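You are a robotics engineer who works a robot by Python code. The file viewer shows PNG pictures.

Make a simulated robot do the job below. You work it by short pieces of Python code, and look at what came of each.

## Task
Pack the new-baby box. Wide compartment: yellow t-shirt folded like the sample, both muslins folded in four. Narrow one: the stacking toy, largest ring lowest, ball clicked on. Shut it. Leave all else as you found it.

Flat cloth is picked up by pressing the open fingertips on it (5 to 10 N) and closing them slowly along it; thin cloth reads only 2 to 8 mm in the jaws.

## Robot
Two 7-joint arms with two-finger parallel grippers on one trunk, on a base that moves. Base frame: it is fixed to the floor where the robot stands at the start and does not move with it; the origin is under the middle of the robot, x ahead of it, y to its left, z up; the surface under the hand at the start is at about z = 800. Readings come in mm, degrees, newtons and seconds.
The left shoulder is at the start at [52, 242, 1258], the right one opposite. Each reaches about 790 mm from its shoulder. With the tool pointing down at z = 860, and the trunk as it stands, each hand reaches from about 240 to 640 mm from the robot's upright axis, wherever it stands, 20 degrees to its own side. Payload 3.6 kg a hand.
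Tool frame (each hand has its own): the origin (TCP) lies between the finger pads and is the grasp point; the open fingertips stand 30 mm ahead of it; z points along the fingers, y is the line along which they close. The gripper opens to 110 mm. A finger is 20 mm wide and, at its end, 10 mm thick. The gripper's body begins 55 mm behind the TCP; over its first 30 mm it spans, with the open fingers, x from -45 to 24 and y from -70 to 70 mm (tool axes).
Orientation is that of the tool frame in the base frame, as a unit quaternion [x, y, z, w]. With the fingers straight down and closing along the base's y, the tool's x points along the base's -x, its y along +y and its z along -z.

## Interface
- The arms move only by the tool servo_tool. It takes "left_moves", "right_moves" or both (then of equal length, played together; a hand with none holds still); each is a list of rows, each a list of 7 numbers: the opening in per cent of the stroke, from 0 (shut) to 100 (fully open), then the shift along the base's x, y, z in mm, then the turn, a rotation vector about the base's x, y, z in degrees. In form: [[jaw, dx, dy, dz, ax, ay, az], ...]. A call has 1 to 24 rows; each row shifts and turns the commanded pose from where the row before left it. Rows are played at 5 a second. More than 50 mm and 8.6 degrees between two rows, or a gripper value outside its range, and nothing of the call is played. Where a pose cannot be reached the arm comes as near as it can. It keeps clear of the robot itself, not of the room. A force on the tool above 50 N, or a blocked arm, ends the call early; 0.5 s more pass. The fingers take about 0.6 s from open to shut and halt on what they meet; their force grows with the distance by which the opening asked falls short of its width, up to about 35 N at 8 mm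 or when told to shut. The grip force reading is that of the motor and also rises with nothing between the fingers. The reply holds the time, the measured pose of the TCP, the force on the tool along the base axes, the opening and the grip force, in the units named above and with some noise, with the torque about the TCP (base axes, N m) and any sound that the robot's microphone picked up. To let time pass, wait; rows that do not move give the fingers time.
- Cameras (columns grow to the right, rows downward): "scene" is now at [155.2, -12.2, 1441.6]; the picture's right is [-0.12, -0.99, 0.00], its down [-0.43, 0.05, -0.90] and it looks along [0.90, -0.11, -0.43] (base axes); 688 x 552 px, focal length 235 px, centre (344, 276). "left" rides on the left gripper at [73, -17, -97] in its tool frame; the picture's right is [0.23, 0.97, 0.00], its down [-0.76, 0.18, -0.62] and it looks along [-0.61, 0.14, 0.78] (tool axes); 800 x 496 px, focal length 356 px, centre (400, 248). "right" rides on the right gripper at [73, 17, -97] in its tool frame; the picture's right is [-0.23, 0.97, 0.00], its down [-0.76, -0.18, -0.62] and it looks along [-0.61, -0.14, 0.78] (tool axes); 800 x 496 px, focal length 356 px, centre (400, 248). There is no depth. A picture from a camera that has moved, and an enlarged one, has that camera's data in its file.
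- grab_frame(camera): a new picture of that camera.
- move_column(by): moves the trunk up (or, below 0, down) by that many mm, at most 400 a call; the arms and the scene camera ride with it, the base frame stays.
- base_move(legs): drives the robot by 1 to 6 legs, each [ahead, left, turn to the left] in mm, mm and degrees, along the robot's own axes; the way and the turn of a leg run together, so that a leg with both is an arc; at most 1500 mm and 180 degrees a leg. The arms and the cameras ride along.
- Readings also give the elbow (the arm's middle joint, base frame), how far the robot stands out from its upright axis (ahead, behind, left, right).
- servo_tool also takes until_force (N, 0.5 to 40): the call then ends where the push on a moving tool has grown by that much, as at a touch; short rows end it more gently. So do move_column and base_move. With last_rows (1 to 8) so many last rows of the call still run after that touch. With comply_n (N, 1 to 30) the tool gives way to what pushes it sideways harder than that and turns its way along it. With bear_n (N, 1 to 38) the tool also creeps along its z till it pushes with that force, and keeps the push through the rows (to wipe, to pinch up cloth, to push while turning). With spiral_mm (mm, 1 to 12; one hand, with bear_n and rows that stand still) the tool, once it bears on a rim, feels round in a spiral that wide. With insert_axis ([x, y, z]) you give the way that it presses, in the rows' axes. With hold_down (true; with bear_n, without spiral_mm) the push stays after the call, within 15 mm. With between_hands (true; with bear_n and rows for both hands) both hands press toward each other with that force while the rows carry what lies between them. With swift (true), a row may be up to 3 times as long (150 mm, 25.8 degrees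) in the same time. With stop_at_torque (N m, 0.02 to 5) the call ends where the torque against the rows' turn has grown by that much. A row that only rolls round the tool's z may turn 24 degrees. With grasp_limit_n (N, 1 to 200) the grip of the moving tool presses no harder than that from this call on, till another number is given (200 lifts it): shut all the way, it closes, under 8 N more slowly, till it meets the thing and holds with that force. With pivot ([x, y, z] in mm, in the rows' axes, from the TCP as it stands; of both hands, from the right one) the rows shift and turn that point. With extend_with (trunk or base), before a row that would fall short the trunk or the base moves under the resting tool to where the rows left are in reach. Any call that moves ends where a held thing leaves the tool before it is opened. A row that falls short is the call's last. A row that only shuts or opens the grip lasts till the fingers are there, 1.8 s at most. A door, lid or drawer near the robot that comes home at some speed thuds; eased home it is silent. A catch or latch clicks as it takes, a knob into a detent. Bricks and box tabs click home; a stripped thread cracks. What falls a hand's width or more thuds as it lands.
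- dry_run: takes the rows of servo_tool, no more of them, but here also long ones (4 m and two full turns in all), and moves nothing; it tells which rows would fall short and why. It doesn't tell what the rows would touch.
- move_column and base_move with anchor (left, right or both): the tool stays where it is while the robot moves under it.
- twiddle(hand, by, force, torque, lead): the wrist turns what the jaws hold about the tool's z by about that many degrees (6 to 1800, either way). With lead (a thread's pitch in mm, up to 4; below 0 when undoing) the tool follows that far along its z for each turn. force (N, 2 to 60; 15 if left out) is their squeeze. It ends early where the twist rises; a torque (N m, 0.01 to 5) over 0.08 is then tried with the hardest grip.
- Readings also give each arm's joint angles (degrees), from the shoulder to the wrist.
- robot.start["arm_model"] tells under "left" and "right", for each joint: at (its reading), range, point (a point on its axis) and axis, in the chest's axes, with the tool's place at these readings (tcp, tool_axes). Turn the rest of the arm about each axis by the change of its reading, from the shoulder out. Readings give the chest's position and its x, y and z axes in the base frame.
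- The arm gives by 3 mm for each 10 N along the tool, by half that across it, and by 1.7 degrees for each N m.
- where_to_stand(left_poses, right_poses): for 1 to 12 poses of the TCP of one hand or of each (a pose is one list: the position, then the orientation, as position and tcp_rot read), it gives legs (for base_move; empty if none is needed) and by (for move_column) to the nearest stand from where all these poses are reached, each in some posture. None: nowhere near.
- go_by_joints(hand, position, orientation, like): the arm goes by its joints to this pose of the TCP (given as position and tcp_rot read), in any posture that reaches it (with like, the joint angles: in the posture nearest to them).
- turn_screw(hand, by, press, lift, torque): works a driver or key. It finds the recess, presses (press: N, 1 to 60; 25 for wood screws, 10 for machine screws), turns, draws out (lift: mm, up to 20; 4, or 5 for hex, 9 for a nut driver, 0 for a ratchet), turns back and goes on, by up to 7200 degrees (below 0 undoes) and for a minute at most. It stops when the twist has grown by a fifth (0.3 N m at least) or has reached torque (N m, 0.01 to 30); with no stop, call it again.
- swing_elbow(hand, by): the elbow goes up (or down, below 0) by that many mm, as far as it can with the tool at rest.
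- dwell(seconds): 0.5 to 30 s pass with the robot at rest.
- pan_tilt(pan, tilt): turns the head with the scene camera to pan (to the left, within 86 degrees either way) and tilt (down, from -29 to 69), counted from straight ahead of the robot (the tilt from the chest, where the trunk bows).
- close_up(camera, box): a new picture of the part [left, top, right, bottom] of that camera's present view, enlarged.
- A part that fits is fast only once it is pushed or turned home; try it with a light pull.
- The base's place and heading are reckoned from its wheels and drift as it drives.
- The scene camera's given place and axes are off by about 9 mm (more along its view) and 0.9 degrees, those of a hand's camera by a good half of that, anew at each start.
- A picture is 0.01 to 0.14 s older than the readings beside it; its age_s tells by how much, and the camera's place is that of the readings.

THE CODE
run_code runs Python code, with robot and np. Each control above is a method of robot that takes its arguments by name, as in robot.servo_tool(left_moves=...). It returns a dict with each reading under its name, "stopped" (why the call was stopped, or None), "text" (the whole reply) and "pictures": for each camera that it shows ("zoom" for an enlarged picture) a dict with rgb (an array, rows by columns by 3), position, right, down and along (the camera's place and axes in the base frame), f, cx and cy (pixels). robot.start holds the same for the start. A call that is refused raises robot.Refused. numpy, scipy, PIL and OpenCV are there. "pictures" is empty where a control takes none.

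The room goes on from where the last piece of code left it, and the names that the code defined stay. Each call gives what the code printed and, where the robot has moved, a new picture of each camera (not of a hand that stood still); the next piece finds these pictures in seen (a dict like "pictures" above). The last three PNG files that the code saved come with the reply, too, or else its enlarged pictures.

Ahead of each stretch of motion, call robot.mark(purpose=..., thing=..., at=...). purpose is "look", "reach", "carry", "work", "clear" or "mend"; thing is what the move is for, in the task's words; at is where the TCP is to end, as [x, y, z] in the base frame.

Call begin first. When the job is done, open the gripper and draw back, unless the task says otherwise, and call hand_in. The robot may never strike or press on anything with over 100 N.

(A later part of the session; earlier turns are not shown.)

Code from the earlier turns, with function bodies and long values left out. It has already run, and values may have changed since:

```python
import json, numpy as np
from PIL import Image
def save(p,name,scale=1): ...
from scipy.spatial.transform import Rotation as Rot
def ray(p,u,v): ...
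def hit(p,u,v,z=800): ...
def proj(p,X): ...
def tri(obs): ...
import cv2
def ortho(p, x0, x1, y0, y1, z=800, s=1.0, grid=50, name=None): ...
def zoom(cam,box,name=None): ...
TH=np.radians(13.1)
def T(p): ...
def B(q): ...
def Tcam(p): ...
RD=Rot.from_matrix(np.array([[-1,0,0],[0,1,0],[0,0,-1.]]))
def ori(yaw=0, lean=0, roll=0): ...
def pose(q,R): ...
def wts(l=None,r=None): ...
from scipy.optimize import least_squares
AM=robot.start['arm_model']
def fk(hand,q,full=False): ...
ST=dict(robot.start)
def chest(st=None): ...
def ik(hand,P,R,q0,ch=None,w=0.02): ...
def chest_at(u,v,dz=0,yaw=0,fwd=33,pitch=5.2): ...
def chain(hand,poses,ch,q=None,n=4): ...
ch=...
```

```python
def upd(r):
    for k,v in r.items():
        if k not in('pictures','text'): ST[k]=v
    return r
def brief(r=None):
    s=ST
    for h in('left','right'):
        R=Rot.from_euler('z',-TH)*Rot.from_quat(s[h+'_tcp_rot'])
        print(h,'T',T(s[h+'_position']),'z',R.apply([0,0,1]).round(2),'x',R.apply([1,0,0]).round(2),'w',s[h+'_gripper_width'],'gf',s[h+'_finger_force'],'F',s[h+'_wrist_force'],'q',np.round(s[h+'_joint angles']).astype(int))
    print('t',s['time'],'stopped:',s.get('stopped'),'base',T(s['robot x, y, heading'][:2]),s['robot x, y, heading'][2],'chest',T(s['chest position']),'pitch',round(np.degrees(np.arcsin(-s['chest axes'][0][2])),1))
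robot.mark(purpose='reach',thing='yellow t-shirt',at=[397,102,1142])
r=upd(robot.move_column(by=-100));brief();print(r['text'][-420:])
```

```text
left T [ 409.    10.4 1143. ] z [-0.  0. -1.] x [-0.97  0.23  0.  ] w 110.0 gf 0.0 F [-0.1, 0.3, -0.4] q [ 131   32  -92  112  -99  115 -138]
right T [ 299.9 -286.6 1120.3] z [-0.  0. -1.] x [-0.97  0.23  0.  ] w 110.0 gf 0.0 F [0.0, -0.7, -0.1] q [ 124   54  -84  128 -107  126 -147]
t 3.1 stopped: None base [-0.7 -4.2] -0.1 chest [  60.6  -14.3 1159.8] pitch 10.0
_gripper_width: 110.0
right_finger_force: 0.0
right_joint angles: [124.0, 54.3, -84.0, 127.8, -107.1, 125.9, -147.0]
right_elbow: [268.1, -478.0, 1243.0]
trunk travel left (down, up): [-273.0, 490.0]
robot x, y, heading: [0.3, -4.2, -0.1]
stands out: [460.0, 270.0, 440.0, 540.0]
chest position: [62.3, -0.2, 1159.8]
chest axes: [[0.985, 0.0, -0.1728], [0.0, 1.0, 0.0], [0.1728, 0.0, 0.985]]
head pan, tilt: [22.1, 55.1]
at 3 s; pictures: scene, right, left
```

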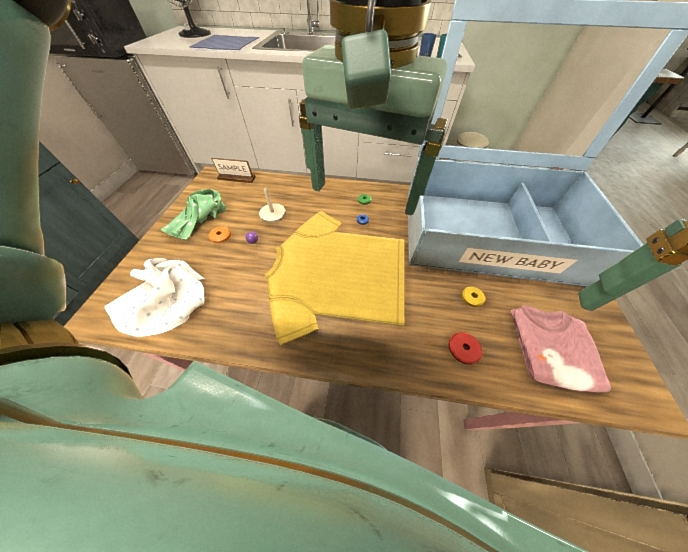

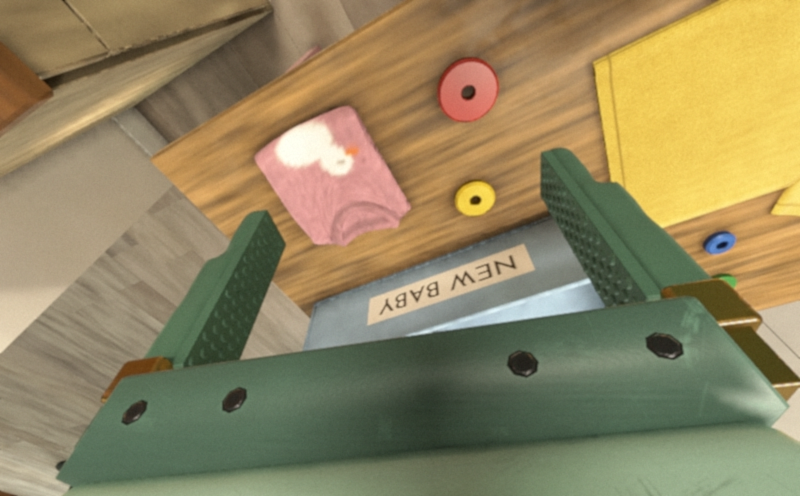

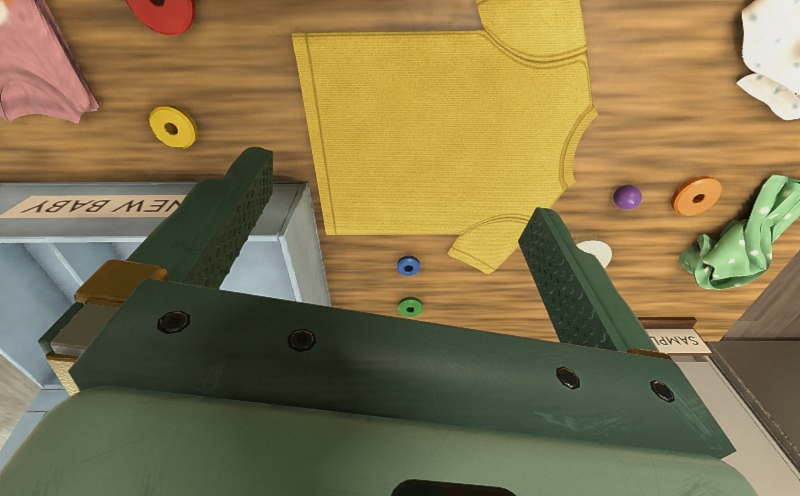

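```python
def drive(u,v,yaw=0):
    x,y,h=ST['robot x, y, heading'];tgt=B([u,v]);dh=np.degrees(TH)+yaw-h
    d=tgt-np.array([x,y]);a=np.radians(h+dh/2);c,s=np.cos(a),np.sin(a)
    k=1 if abs(dh)<1e-3 else np.radians(dh/2)/np.sin(np.radians(dh/2))
    leg=[float(k*(c*d[0]+s*d[1])),float(k*(-s*d[0]+c*d[1])),float(dh)]
    r=upd(robot.base_move(legs=[leg]));return r
robot.mark(purpose='reach',thing='yellow t-shirt',at=[435,205,1142])
r=drive(75,0);brief()
r=upd(robot.pan_tilt(pan=5,tilt=52))
def scene(): return robot.grab_frame(camera='scene')['pictures']['scene']
def cam(h): return robot.grab_frame(camera=h)['pictures'][h]
S2=scene();L2=cam('left');R2=cam('right')
ortho(Tcam(S2),250,850,-250,400,z=802,s=1.6,name='o1.png');
ortho(Tcam(L2),250,850,-250,400,z=802,s=1.6,name='o2.png');
```

```text
left T [ 473.2  106.  1141.8] z [-0.  0. -1.] x [-1.  0.  0.] w 110.0 gf 0.1 F [-0.5, 0.0, -0.3] q [ 130   32  -92  111  -99  115 -138]
right T [ 433.4 -207.2 1119.9] z [ 0.    0.01 -1.  ] x [-1.    0.01 -0.  ] w 110.0 gf 0.0 F [-0.1, -0.2, -0.1] q [ 124   54  -84  128 -107  126 -147]
t 4.8 stopped: None base [73.2  4.4] 12.9 chest [ 138.8    3.3 1159.7] pitch 10.0
at 6 s; pictures: scene, right, left, o1.png, o2.png
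```

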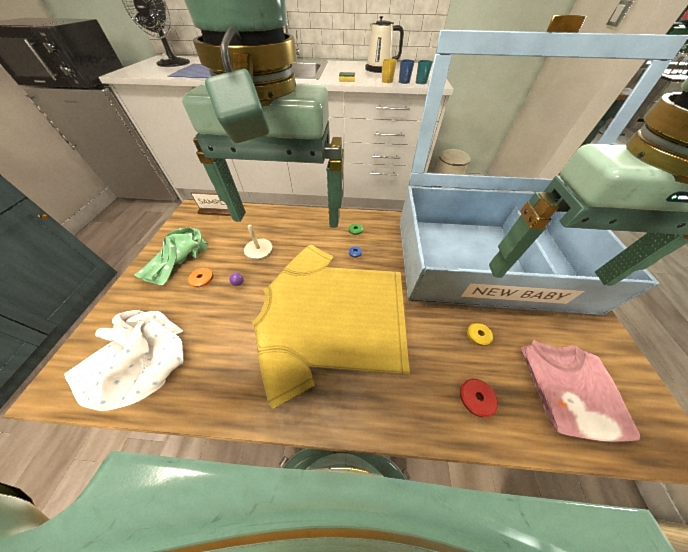

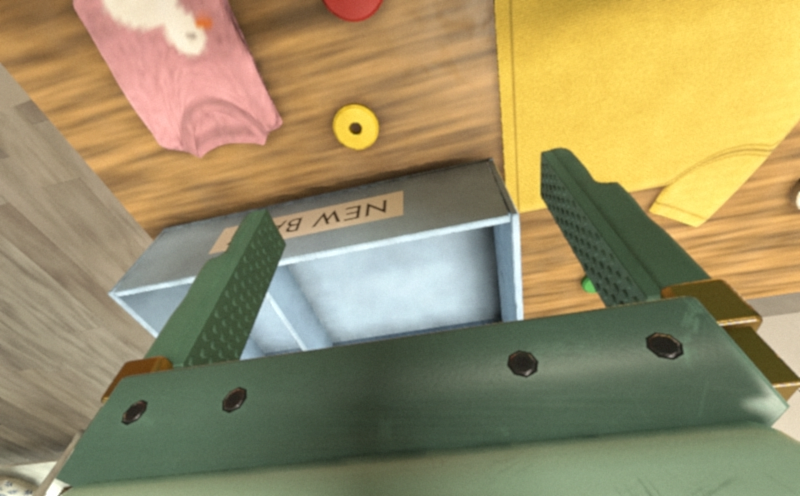

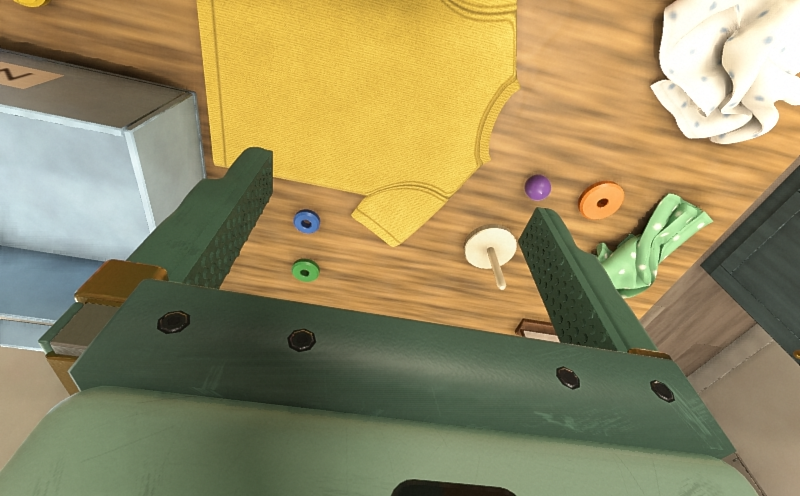

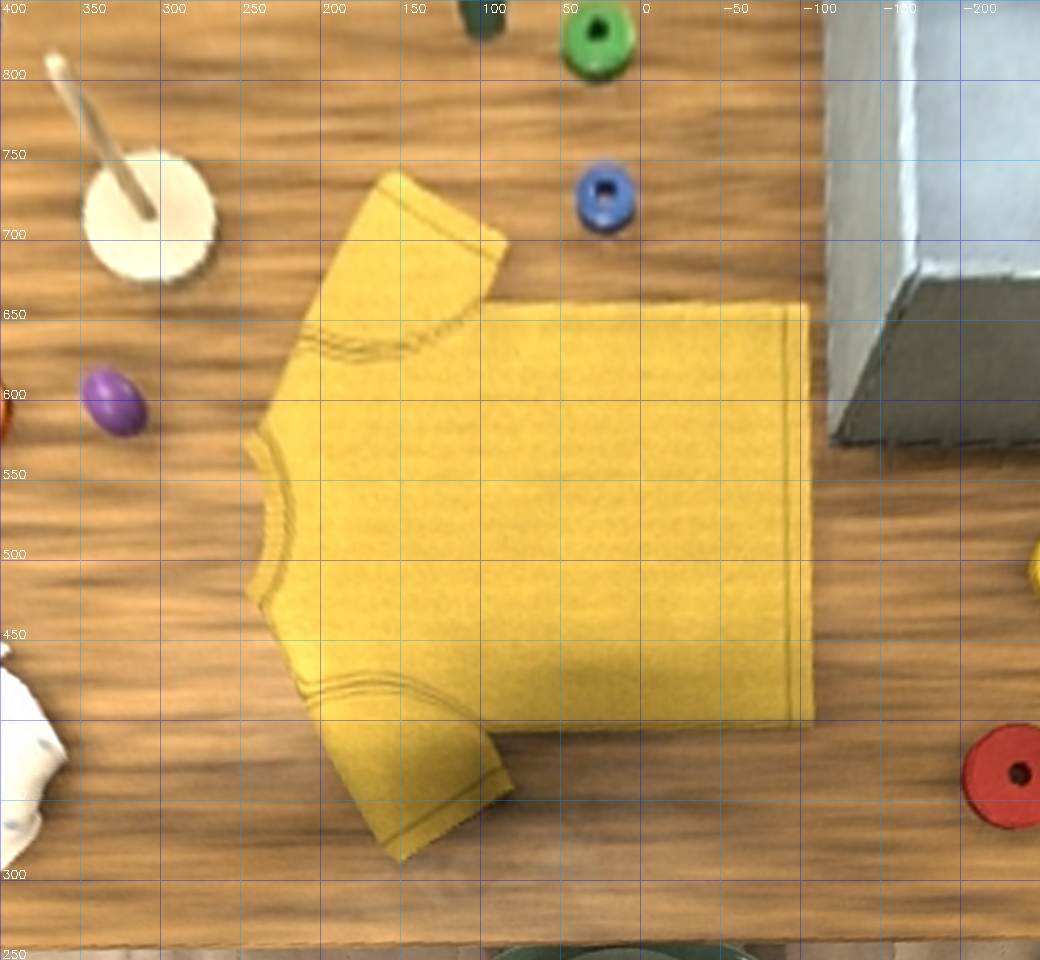

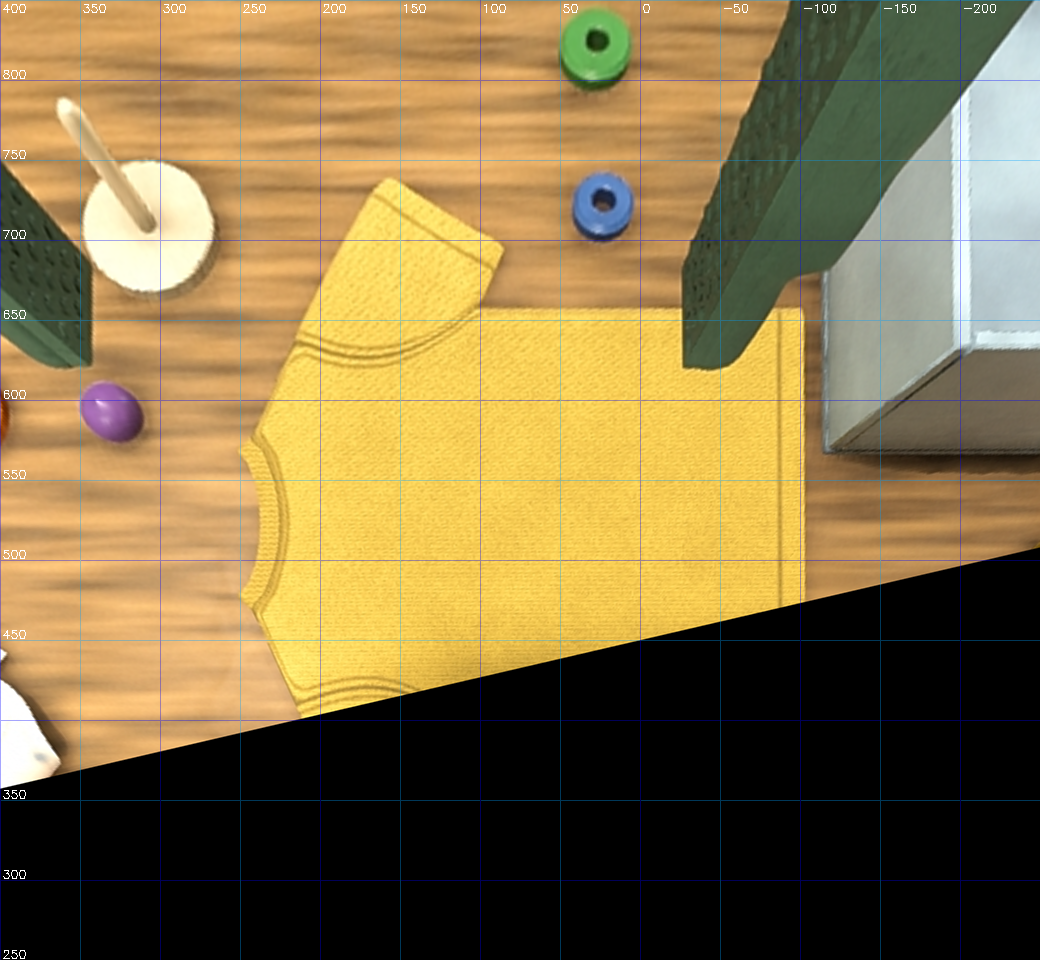

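```python
TZ=800.0
def cur(h): return np.array(ST[h+'_position'],float),Rot.from_quat(ST[h+'_tcp_rot'])
JAW={'left':100.,'right':100.}
def W(u,v,z,R,jaw=None,tip=True):
    # waypoint: fingertip centre (table frame, z above the table) or TCP; jaw in mm
    P=B([u,v,TZ+z])
    if tip: P=P-R.apply([0,0,30])
    return (P,R,None if jaw is None else jaw/1.1)
def mkrows(wp,step=42,ang=8.0,ns=None):
    hs=list(wp);n=len(wp[hs[0]]);st={h:(*cur(h),JAW[h]) for h in hs};rows={h:[] for h in hs}
    for i in range(n):
        seg={};k=1
        for h in hs:
            P0,R0,j0=st[h];P,R,j=wp[h][i];j=j0 if j is None else j
            d=P-P0;rv=np.degrees((R*R0.inv()).as_rotvec());seg[h]=(d,rv,j0,j);st[h]=(P,R,j)
            s=step[i] if hasattr(step,'__len__') else step
            k=max(k,int(np.ceil(np.linalg.norm(d)/s-1e-6)),int(np.ceil(np.linalg.norm(rv)/ang-1e-6)))
        if ns is not None and ns[i]: k=max(k,ns[i])
        for h in hs:
            d,rv,j0,j=seg[h]
            for m in range(1,k+1): rows[h].append([float(np.clip(j0+(j-j0)*m/k,0,100))]+[float(x) for x in d/k]+[float(x) for x in rv/k])
    return rows
def play(rows,**kw):
    hs=list(rows);n=len(rows[hs[0]]);nb=int(np.ceil(n/24));sz=int(np.ceil(n/nb))
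    for a in range(0,n,sz):
        r=upd(robot.servo_tool(**{h+'_moves':rows[h][a:a+sz] for h in hs},**kw))
        for h in hs: JAW[h]=rows[h][a:a+sz][-1][0]
        extra=[l for l in r['text'].split('\n') if not l.startswith(('time','left_','right_','trunk','robot x','stands','chest','head'))]
        if extra: print('>>',' | '.join(extra))
        if r['stopped']: break
    return r
def go(left=None,right=None,step=42,ang=8.0,ns=None,**kw):
    wp={h:w for h,w in(('left',left),('right',right)) if w}
    return play(mkrows(wp,step,ang,ns),**kw)
def dry(left=None,right=None):
    wp={h:w for h,w in(('left',left),('right',right)) if w}
    rows=mkrows(wp,1e4,200)
    o=robot.dry_run(**{h+'_moves':rows[h] for h in rows});print(o['text']);return o
def tip(h):
    P,R=cur(h);t=T(P+R.apply([0,0,30]));t[2]-=TZ;return t.round(1)
for nm,y,sg in(('yaw0',0,1),('yaw180',180,-1)):
    print(nm)
    l=[W(450,150,250,ori(y/2,0))]+[W(u,135,z,ori(y,sg*a)) for u,z,a in[(337,40,20),(337,0,20),(450,100,0),(550,15,-30),(550,70,-30),(715,40,0),(715,0,0),(600,100,10),(500,15,35 if y==0 else 45)]]
    r_=[W(430,-150,250,ori(-y/2,0))]+[W(u,v,z,ori(y,sg*a)) for u,v,z,a in[(402,-65,40,25),(402,-65,0,25),(450,-65,50,0),(495,-65,15,-30),(495,-45,70,-30),(649,-42,40,-10),(649,-42,0,-10),(600,-42,50,10),(555,-42,15,35 if y==0 else 45)]]
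    dry(l,r_)
```

```text
yaw0
left hand would fall short: row 2, 3, 4, 10 (row 2: joint 4 at its end (1 is at the shoulder); short by 151.0 mm and 12.0 degrees; another posture of the arm reaches the last pose; with extend_with the robot looks for a place from which the rows are in reach)
right hand would fall short: row 2, 3 (row 2: the arm would meet the robot's body; short by 67.0 mm and 7.0 degrees; another posture of the arm reaches the last pose; with extend_with the robot looks for a place from which the rows are in reach)
yaw180
left hand would fall short: row 2, 3, 4, 10 (row 2: joint 4 at its end (1 is at the shoulder); short by 155.0 mm and 58.0 degrees; another posture of the arm reaches the last pose; with extend_with the robot looks for a place from which the rows are in reach)
right hand would fall short: row 2, 3 (row 2: joint 4 at its end (1 is at the shoulder); short by 120.0 mm and 48.0 degrees; another posture of the arm reaches the last pose; with extend_with the robot looks for a place from which the rows are in reach)
at 6 s; pictures: scene
```

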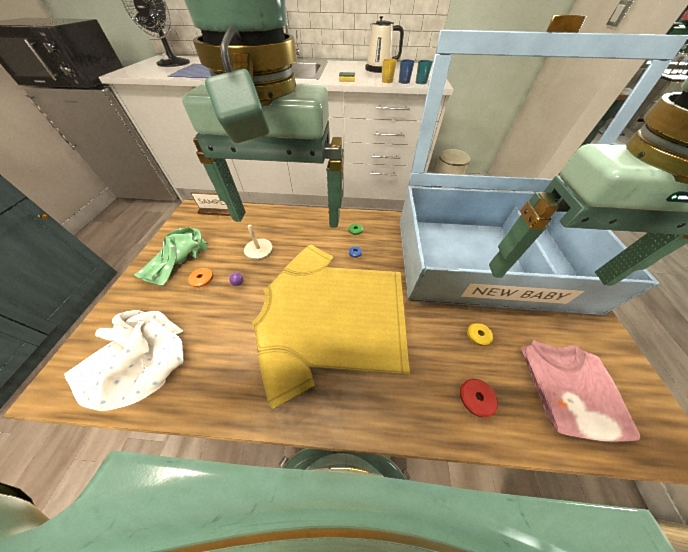

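```python
def dry(left=None,right=None,pr=True):
    wp={h:w for h,w in(('left',left),('right',right)) if w}
    rows=mkrows(wp,1e4,200)
    o=robot.dry_run(**{h+'_moves':rows[h] for h in rows})
    t=o['text'].replace('; with extend_with the robot looks for a place from which the rows are in reach','').replace(' (1 is at the shoulder)','')
    if pr: print(t)
    return t
for y,sg in((0,1),(180,-1)):
  for a0,a1 in((0,25),(0,35),(0,45),(-10,30)):
    print('far fold yaw',y,a0,a1)
    l=[W(600,150,200,ori(y/2,0))]+[W(u,135,z,ori(y,sg*a)) for u,z,a in[(712,40,a0),(712,0,a0),(600,100,10),(500,15,a1)]]
    r_=[W(500,-100,250,ori(-y/2,0))]+[W(u,v,z,ori(y,sg*a)) for u,v,z,a in[(649,-42,40,a0-10),(649,-42,0,a0-10),(600,-42,50,10),(555,-42,15,a1)]]
    dry(l,r_)
for u in (337,360,380,400,420):
    print(u,'L',dry([W(u,135,0,ori(0,0))],pr=False)[:170]);print(u,'R',dry(None,[W(u,-65,0,ori(0,0))],pr=False)[:170])
```

```text
far fold yaw 0 0 25
every row is in reach
far fold yaw 0 0 35
left hand would fall short: row 5 (row 5: joint 3, 5 at its end; short by 18.0 mm and 3.0 degrees; another posture of the arm reaches the last pose)
far fold yaw 0 0 45
left hand would fall short: row 5 (row 5: joint 3, 5 at its end; short by 45.0 mm and 11.0 degrees; another posture of the arm reaches the last pose)
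far fold yaw 0 -10 30
left hand would fall short: row 2, 3 (row 2: joint 7 at its end; short by 54.0 mm and 3.0 degrees; another posture of the arm reaches the last pose)
right hand would fall short: row 2, 3 (row 2: joint 7 at its end; short by 34.0 mm and 3.0 degrees; another posture of the arm reaches the last pose)
far fold yaw 180 0 25
every row is in reach
far fold yaw 180 0 35
left hand would fall short: row 5 (row 5: joint 5 at its end; short by 18.0 mm and 3.0 degrees; another posture of the arm reaches the last pose)
far fold yaw 180 0 45
left hand would fall short: row 5 (row 5: joint 5 at its end; short by 45.0 mm and 11.0 degrees; another posture of the arm reaches the last pose)
far fold yaw 180 -10 30
left hand would fall short: row 2, 3 (row 2: the arm is stretched; short by 8.0 mm and 3.0 degrees; another posture of the arm reaches the last pose)
right hand would fall short: row 2, 3 (row 2: the arm is stretched; short by 6.0 mm and 2.0 degrees; another posture of the arm reaches the last pose)
337 L every row is in reach
337 R right hand would fall short: row 1 (row 1: the arm would meet the robot's body; short by 102.0 mm and 0.0 degrees; the last pose is in reach with the trunk moved by 50.0 
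360 L every row is in reach
360 R every row is in reach
380 L every row is in reach
380 R every row is in reach
400 L every row is in reach
400 R every row is in reach
420 L every row is in reach
420 R every row is in reach
at 6 s; pictures: scene
```

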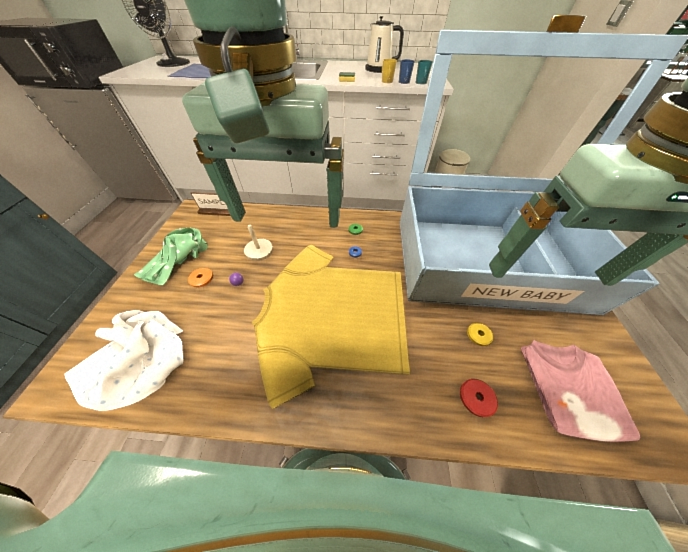

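```python
l=[W(400,135,150,ori(0,0),50),W(345,135,50,ori(0,0),32),W(339,135,10,ori(0,0),32)]
r_=[W(415,-110,150,ori(0,8),50),W(403,-72,50,ori(0,10),32),W(403,-72,10,ori(0,10),32)]
l2=[W(450,135,105,ori(0,-10)),W(552,135,15,ori(0,-30))]
r2=[W(450,-72,50,ori(0,-10)),W(497,-72,15,ori(0,-28))]
t=dry(l+l2,r_+r2)
if 'every row' in t:
    robot.mark(purpose='reach',thing='yellow t-shirt, near sleeve and hem corner',at=[float(x) for x in l[-1][0]])
    go(l,r_,step=[42,35,20]);brief();print(tip('left'),tip('right'))
    S=scene();ortho(Tcam(S),250,700,-250,350,z=802,s=1.6,name='o1.png');
```

```text
left hand would fall short: row 2 (row 2: joint 4 at its end; short by 48.0 mm and 0.0 degrees; another posture of the arm reaches the last pose)
at 6 s; pictures: scene
```

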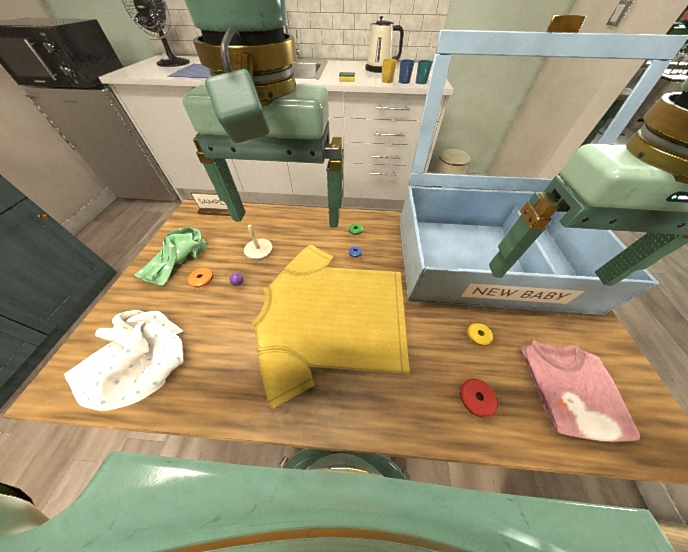

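```python
l=[W(580,125,240,ori(0,0),70),W(685,135,120,ori(0,0),32),W(710,135,45,ori(0,0),32)]
r_=[W(540,-70,230,ori(0,0),70),W(635,-36,140,ori(0,0),32),W(647,-36,45,ori(0,0),32)]
l2=[W(711,135,0,ori(0,0)),W(680,135,75,ori(0,5)),W(595,135,105,ori(0,15)),W(493,135,15,ori(0,25))]
r2=[W(648,-38,0,ori(0,0)),W(635,-38,35,ori(0,10)),W(595,-38,48,ori(0,22)),W(552,-38,15,ori(0,33))]
t=dry(l+l2,r_+r2)
if 'every row' in t:
    robot.mark(purpose='reach',thing='yellow t-shirt, far sleeve and side edge',at=[float(x) for x in l[-1][0]])
    go(l,r_,step=[42,42,28]);brief();print(tip('left'),tip('right'))
    S=scene();ortho(Tcam(S),400,850,-250,350,z=802,s=1.6,name='o1.png');
```

```text
every row is in reach
>> left joints allow a turn about the tool's z of: [0.0, -360.0] | right joints allow a turn about the tool's z of: [340.0, -20.0]
left T [710.  134.6 875.8] z [-0. -0. -1.] x [-1. -0.  0.] w 32.0 gf 0.0 F [-0.3, -0.2, 0.1] q [  97   12 -106   49 -107   90 -170]
right T [646.9 -35.4 874.9] z [-0.  0. -1.] x [-1.  0.  0.] w 32.0 gf 0.1 F [0.3, -0.1, -0.1] q [  94    9  -98   65 -121   95 -152]
t 9.7 stopped: None base [73.2  4.4] 12.9 chest [ 139.4    3.9 1159.9] pitch 10.0
[709.9 134.5  45.8] [646.8 -35.4  44.9]
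at 10 s; pictures: scene, right, left, o1.png
```

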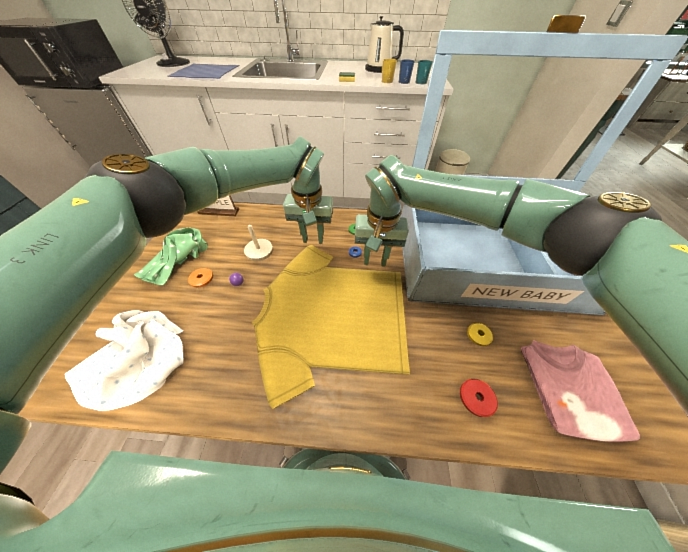

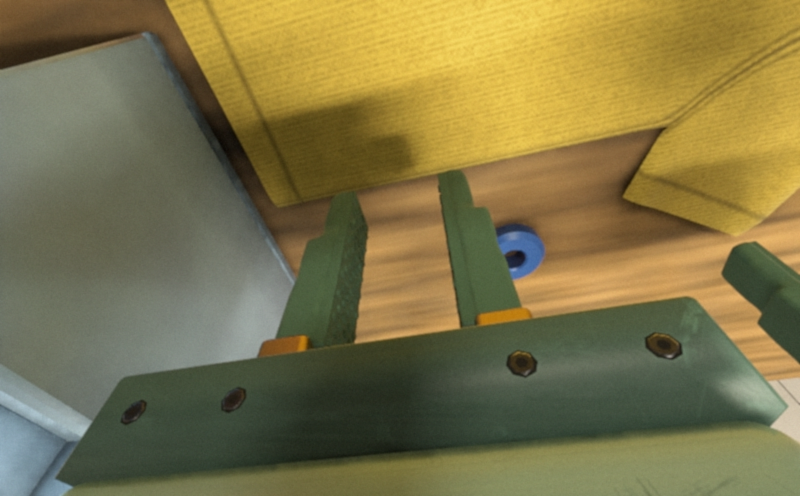

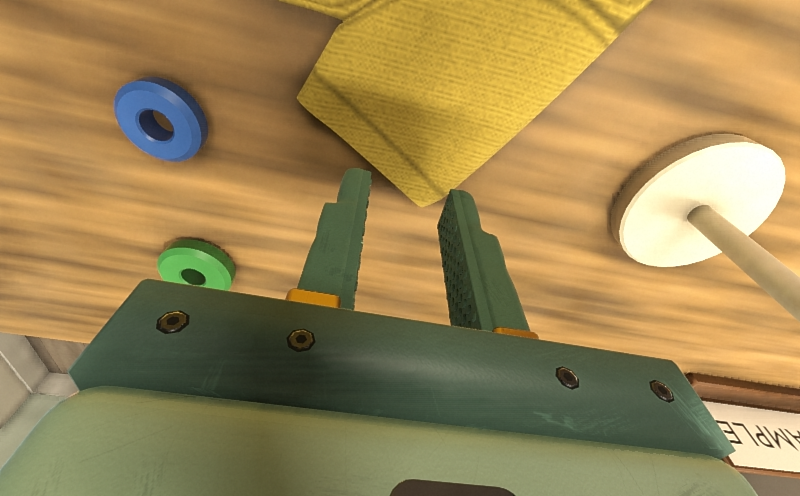

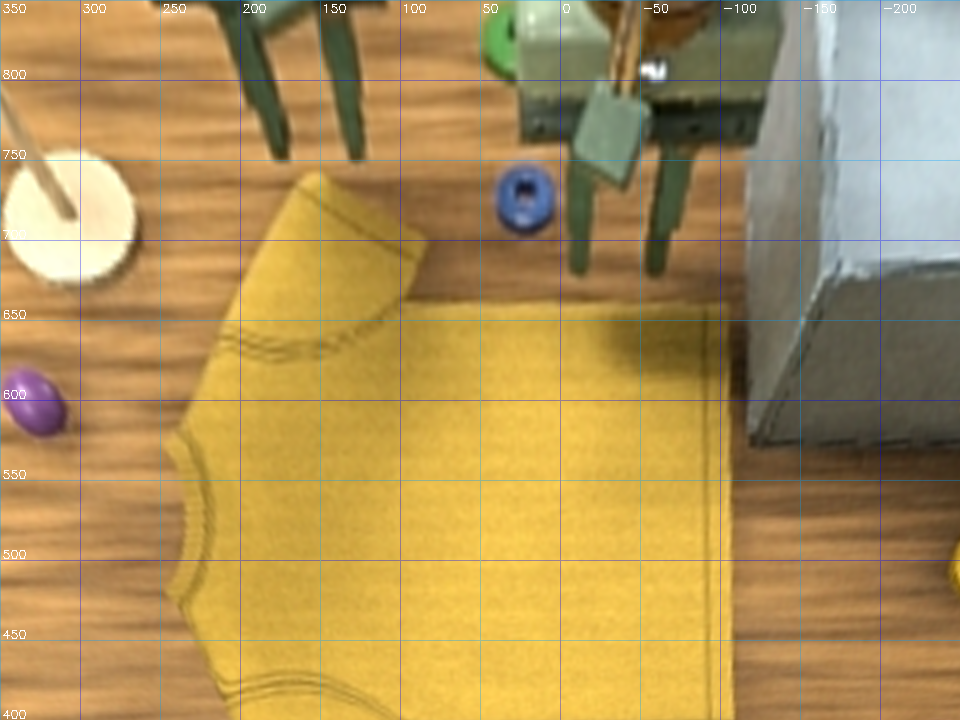

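```python
def draw_tool(p,h,P=None,R=None,w=None):
    im=p['rgb'].astype(np.uint8).copy()
    P0,R0=cur(h);P=P0 if P is None else P;R=R0 if R is None else R;w=ST[h+'_gripper_width'] if w is None else w
    for s in(-1,1):
        c=[P+R.apply([x,s*(w/2+y),30]) for x,y in((-10,0),(10,0),(10,10),(-10,10))]
        cv2.polylines(im,[np.round(proj(p,np.array(c))).astype(np.int32)],True,(255,0,0),1)
    return im
Lp,Rp=cam('left'),cam('right')
Image.fromarray(np.hstack([draw_tool(Lp,'left')[100:330,250:600],draw_tool(Rp,'right')[100:330,250:600]])).resize((1400,460)).save('a.png')
a=ortho(Tcam(Lp),620,780,40,220,z=802,s=3,grid=20);b=ortho(Tcam(Rp),620,780,-140,40,z=802,s=3,grid=20)
Image.fromarray(np.hstack([a,b])).save('o1.png')
print('box corner',T(hit(Rp,148,33)),T(hit(Rp,295,278)))
```

```text
box corner [ 571.5 -126.   800. ] [ 716.1 -122.8  800. ]
at 10 s; pictures: a.png, o1.png
```

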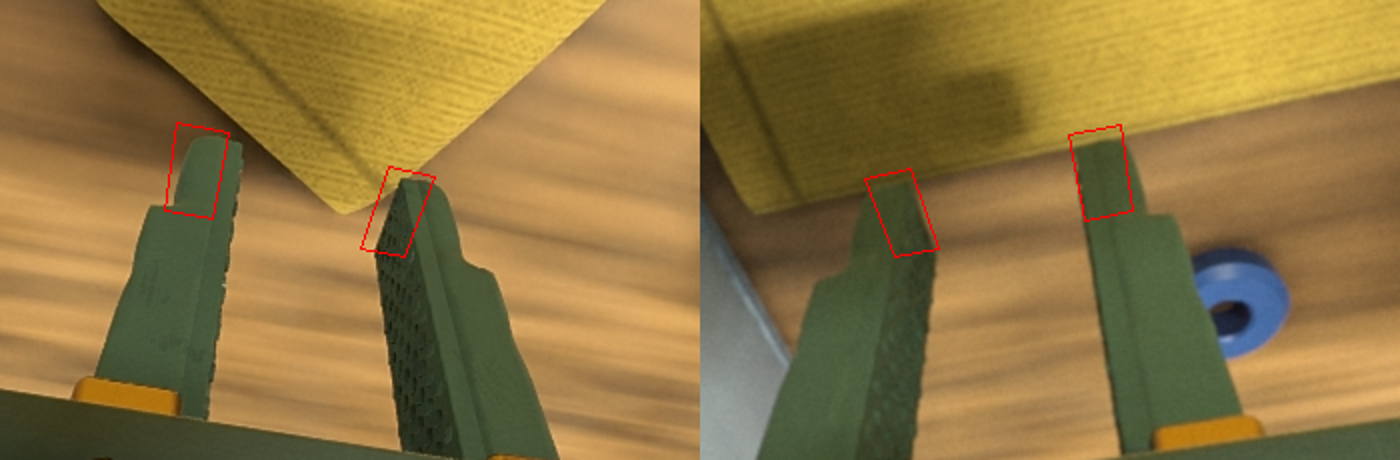

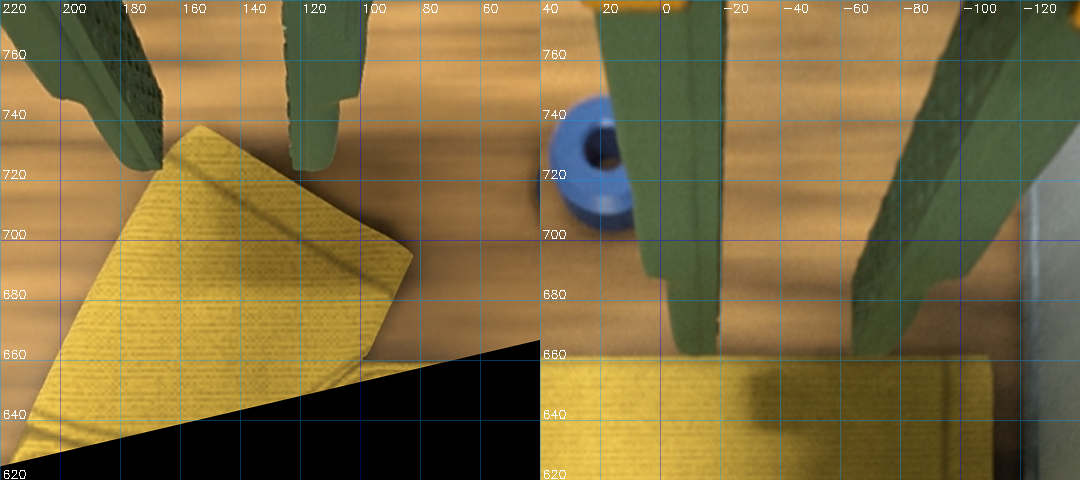

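```python
def pinch(hands,n=7,wait=3,stepmm=4.0,drift=None):
    rows={}
    w0=max(JAW[h] for h in hands)*1.1;k=int(np.ceil(w0/stepmm-1e-6))
    for h in hands:
        d=np.zeros(3) if not drift or h not in drift else B(drift[h])/k
        rows[h]=[[JAW[h],0,0,0,0,0,0]]*wait+[[float(JAW[h]*(1-(m+1)/k))]+[float(x) for x in d]+[0,0,0] for m in range(k)]+[[0,0,0,0,0,0,0]]
    return play(rows,bear_n=n)
l=[W(712,140,14,ori(0,0)),W(712,140,6,ori(0,0))];r_=[W(650,-45,14,ori(0,0)),W(650,-45,6,ori(0,0))]
robot.mark(purpose='reach',thing='yellow t-shirt, far sleeve and side edge',at=[float(x) for x in l[-1][0]])
go(l,r_,step=[18,10]);brief()
robot.mark(purpose='work',thing='pinch the yellow t-shirt',at=[float(x) for x in W(712,140,0,ori())[0]])
r=pinch(['left','right'],7,wait=5);brief();print(tip('left'),tip('right'))
```

```text
>> left joints allow a turn about the tool's z of: [0.0, -350.0] | right joints allow a turn about the tool's z of: [340.0, -20.0]
left T [711.5 139.8 835.7] z [ 0.    0.01 -1.  ] x [-1.    0.01 -0.  ] w 32.0 gf 0.0 F [-0.3, -0.2, -0.3] q [  93   10 -107   45 -108   86 -171]
right T [649.9 -45.3 836.3] z [ 0.  0. -1.] x [-1. -0. -0.] w 32.0 gf 0.0 F [-0.2, -0.4, -0.4] q [  90    9  -98   63 -122   91 -152]
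t 11.4 stopped: None base [73.2  4.4] 12.9 chest [ 139.4    3.8 1159.9] pitch 10.0
>> left joints allow a turn about the tool's z of: [0.0, -350.0] | right joints allow a turn about the tool's z of: [340.0, -20.0]
left T [711.4 139.7 832.1] z [ 0.01 -0.   -1.  ] x [-1.    0.   -0.01] w 3.1 gf 34.7 F [-1.1, -1.2, 5.6] q [  92   10 -106   44 -107   85 -171]
right T [649.6 -44.2 828.6] z [ 0.01 -0.   -1.  ] x [-1.    0.   -0.01] w 5.1 gf 4.1 F [-0.3, -1.0, 7.6] q [  89    8  -99   62 -122   90 -152]
t 20.6 stopped: None base [73.2  4.4] 12.9 chest [ 137.6    3.6 1160.1] pitch 9.9
[711.6 139.7   2.1] [649.8 -44.3  -1.4]
at 21 s; pictures: scene, right, left
```

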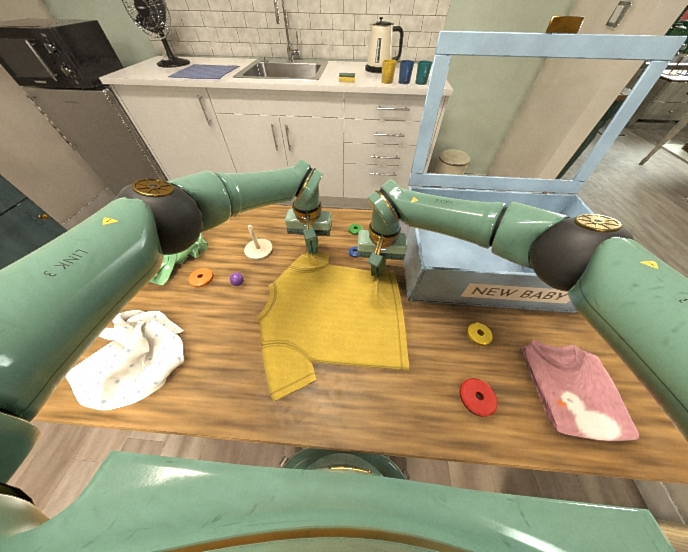

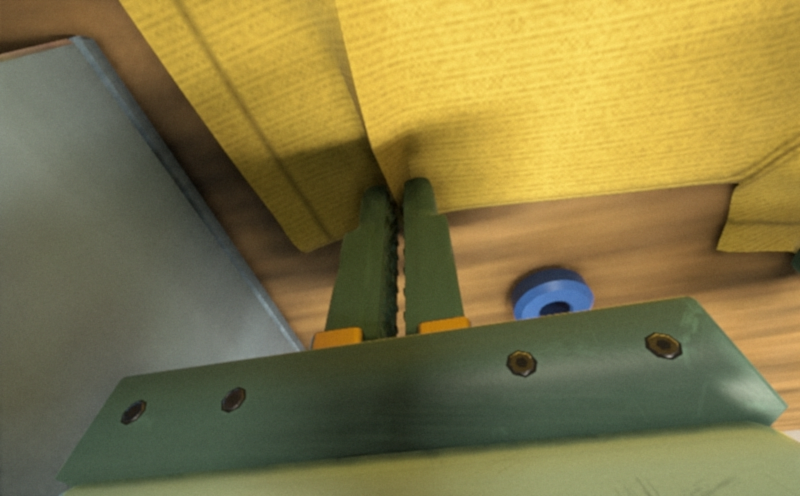

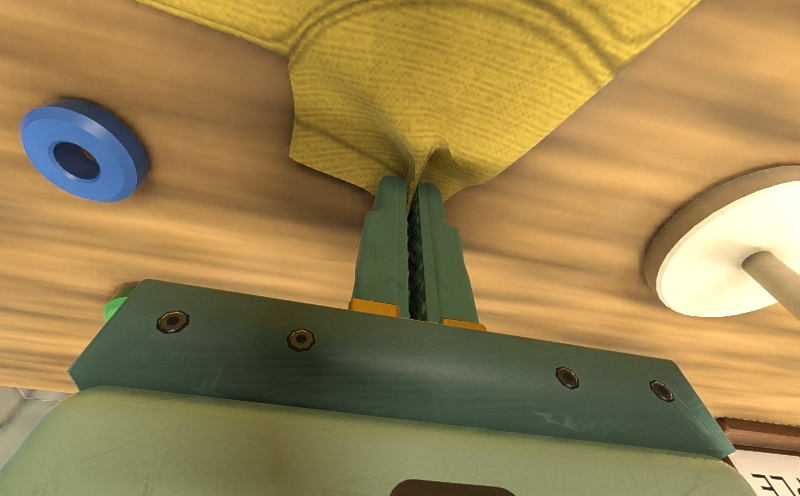

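```python
S=scene();ortho(Tcam(S),280,800,-200,350,z=802,s=1.8,name='o1.png');
print(r['text'])
zoom('right',[300,100,500,260],'z1.png');
```

```text
time: 20.6
left_position: [661.2, 297.3, 832.1]
left_tcp_rot: [-0.113, 0.994, 0.0, 0.003]
left_wrist_force: [-1.1, -1.2, 5.6]
left_mean force: [-0.85, -0.94, 6.62]
left_ft_torque: [-0.03, 0.01, -0.01]
left_gripper_width: 3.1
left_finger_force: 34.7
left_joint angles: [92.2, 9.6, -106.5, 43.7, -107.1, 85.3, -170.8]
left_elbow: [392.9, 368.9, 1106.0]
right_position: [642.7, 104.2, 828.6]
right_tcp_rot: [-0.113, 0.994, -0.001, 0.003]
right_wrist_force: [-0.3, -1.0, 7.6]
right_mean force: [-0.19, -0.52, 6.41]
right_ft_torque: [-0.02, 0.04, 0.01]
right_gripper_width: 5.1
right_finger_force: 4.1
right_joint angles: [88.9, 8.4, -98.9, 61.7, -121.8, 90.0, -151.6]
right_elbow: [510.0, -143.0, 1092.1]
left joints allow a turn about the tool's z of: [0.0, -350.0]
right joints allow a turn about the tool's z of: [340.0, -20.0]
trunk travel left (down, up): [-273.0, 490.0]
robot x, y, heading: [70.3, 20.9, 12.9]
stands out: [680.0, 320.0, 340.0, 330.0]
chest position: [133.2, 34.7, 1160.1]
chest axes: [[0.9593, 0.2239, -0.1719], [-0.2273, 0.9738, 0.0002], [0.1674, 0.0389, 0.9851]]
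head pan, tilt: [5.0, 52.1]
at 21 s; pictures: o1.png, z1.png
```

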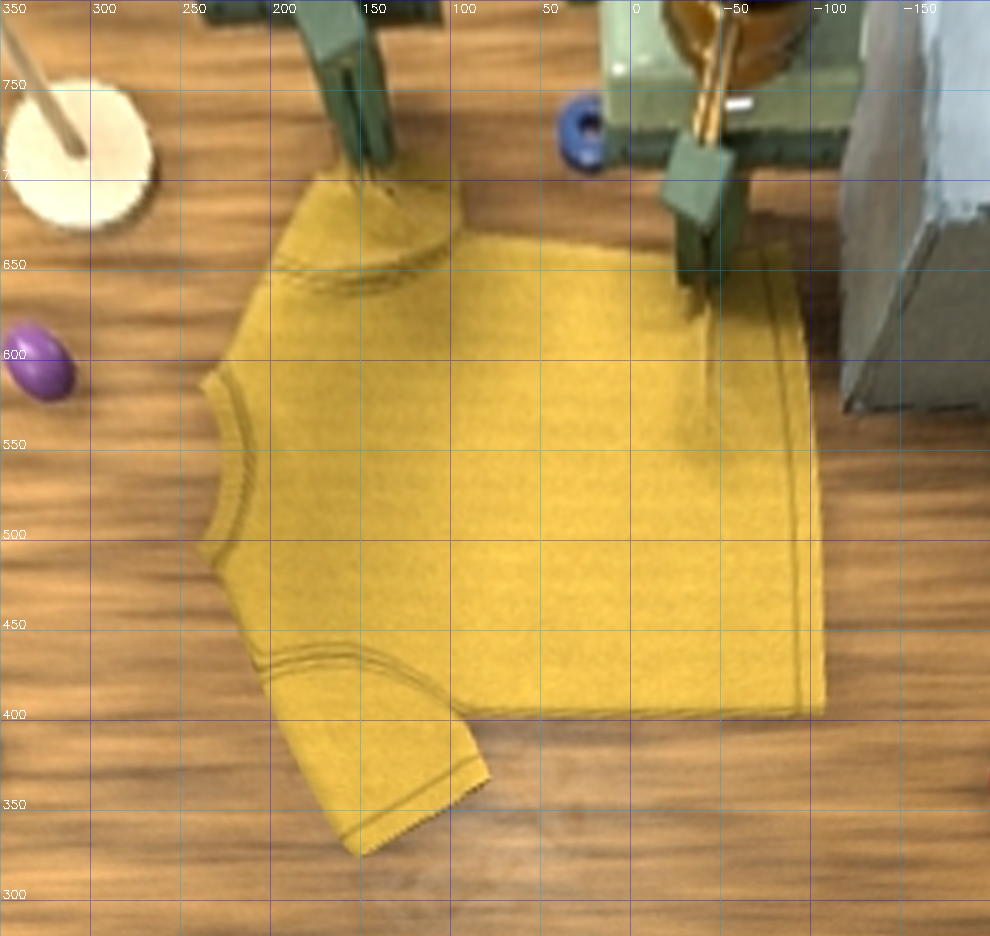

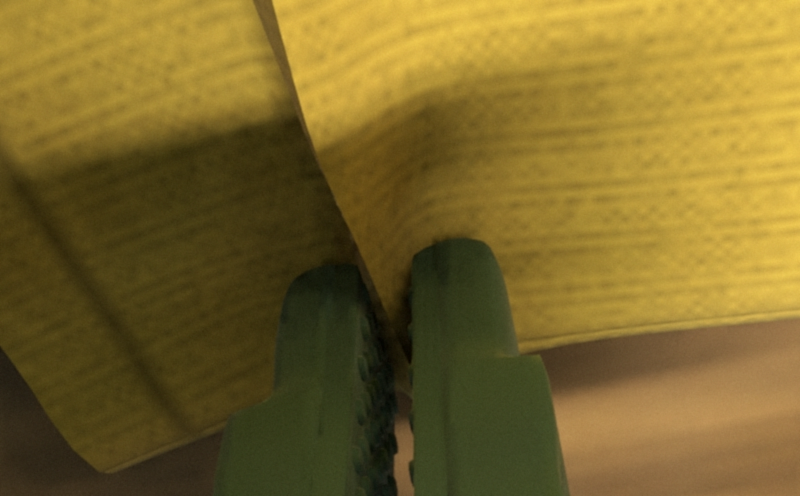

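```python
r=play({'left':[[0,0,0,0,0,0,0]],'right':[[0,0,0,0,0,0,0]]});brief()
```

```text
>> left joints allow a turn about the tool's z of: [0.0, -350.0] | right joints allow a turn about the tool's z of: [340.0, -20.0]
left T [711.5 139.7 832.1] z [ 0.01 -0.   -1.  ] x [-1.    0.   -0.01] w 3.1 gf 34.8 F [-1.3, -1.3, 6.1] q [  92   10 -106   44 -107   85 -171]
right T [649.6 -44.2 828.6] z [ 0.01 -0.   -1.  ] x [-1.    0.   -0.01] w 5.1 gf 3.6 F [-0.3, -0.7, 6.7] q [  89    8  -99   62 -122   90 -152]
t 20.9 stopped: None base [73.2  4.4] 12.9 chest [ 137.7    3.6 1160.1] pitch 9.9
at 21 s; pictures: scene
```

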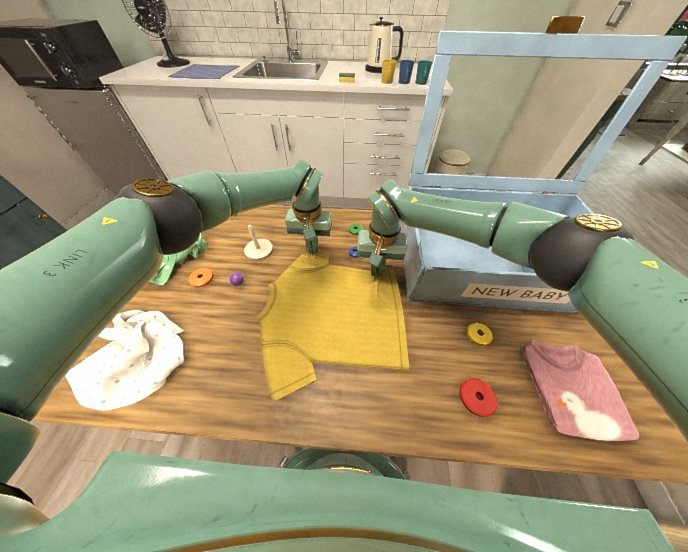

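```python
r=play({'right':[[0,0,0,0,0,0,0]]*2},grasp_limit_n=30);brief()
```

```text
>> right joints allow a turn about the tool's z of: [340.0, -20.0]
left T [711.4 139.7 832.1] z [ 0.01 -0.   -1.  ] x [-1.    0.   -0.01] w 3.1 gf 35.3 F [-1.3, -1.4, 6.1] q [  92   10 -106   44 -107   85 -171]
right T [649.5 -44.4 828.6] z [ 0.01 -0.   -1.  ] x [-1.    0.   -0.01] w 3.5 gf 32.0 F [-0.6, 0.4, 7.0] q [  89    8  -99   62 -122   90 -152]
t 21.4 stopped: None base [73.2  4.4] 12.9 chest [ 137.7    3.7 1160.1] pitch 9.9
at 21 s; pictures: scene
```

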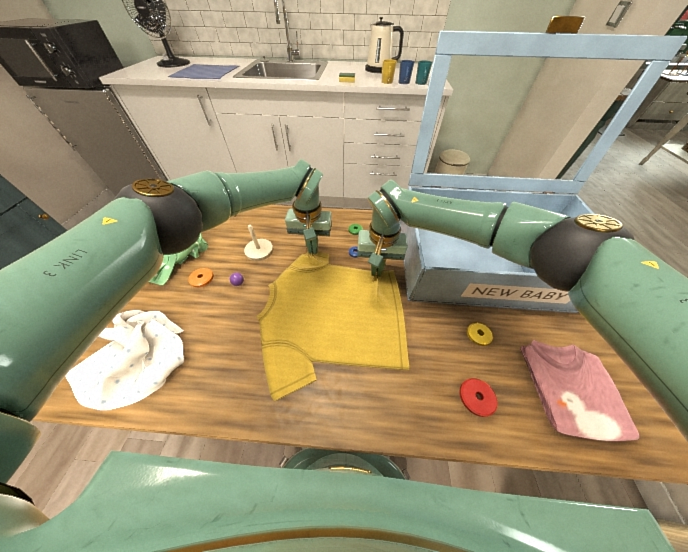

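```python
def play(rows,**kw):
    hs=list(rows);n=len(rows[hs[0]]);nb=int(np.ceil(n/24));sz=int(np.ceil(n/nb))
    for a in range(0,n,sz):
        r=upd(robot.servo_tool(**{h+'_moves':rows[h][a:a+sz] for h in hs},**kw))
        for h in hs: JAW[h]=rows[h][a:a+sz][-1][0]
        extra=[l for l in r['text'].split('\n') if not l.startswith(('time','left_','right_','trunk','robot x','stands','chest','head','left joints','right joints'))]
        if extra: print('>>',' | '.join(extra))
        if r['stopped']: break
    return r
l=[W(704,140,42,ori(0,3)),W(672,138,84,ori(0,8)),W(612,136,104,ori(0,14))]
r_=[W(648,-44,22,ori(0,6)),W(634,-45,42,ori(0,14)),W(606,-46,52,ori(0,22))]
robot.mark(purpose='work',thing='fold the far side of the yellow t-shirt',at=[float(x) for x in l[-1][0]])
go(l,r_,step=20);brief()
zoom('scene',[230,190,450,400],'z1.png');
```

```text
left T [605.3 135.8 930. ] z [ 0.24  0.01 -0.97] x [-0.97 -0.   -0.24] w 3.1 gf 35.5 F [0.3, -0.4, -0.1] q [ 108   32 -108  103 -124   84 -130]
right T [595.1 -47.2 877. ] z [ 0.37  0.01 -0.93] x [-0.93 -0.   -0.37] w 3.5 gf 31.2 F [-0.6, 0.2, 0.2] q [  95   20 -103  102 -146   88 -118]
t 23.9 stopped: None base [73.2  4.4] 12.9 chest [ 139.4    3.5 1160.1] pitch 10.0
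at 24 s; pictures: scene, right, left, z1.png
```

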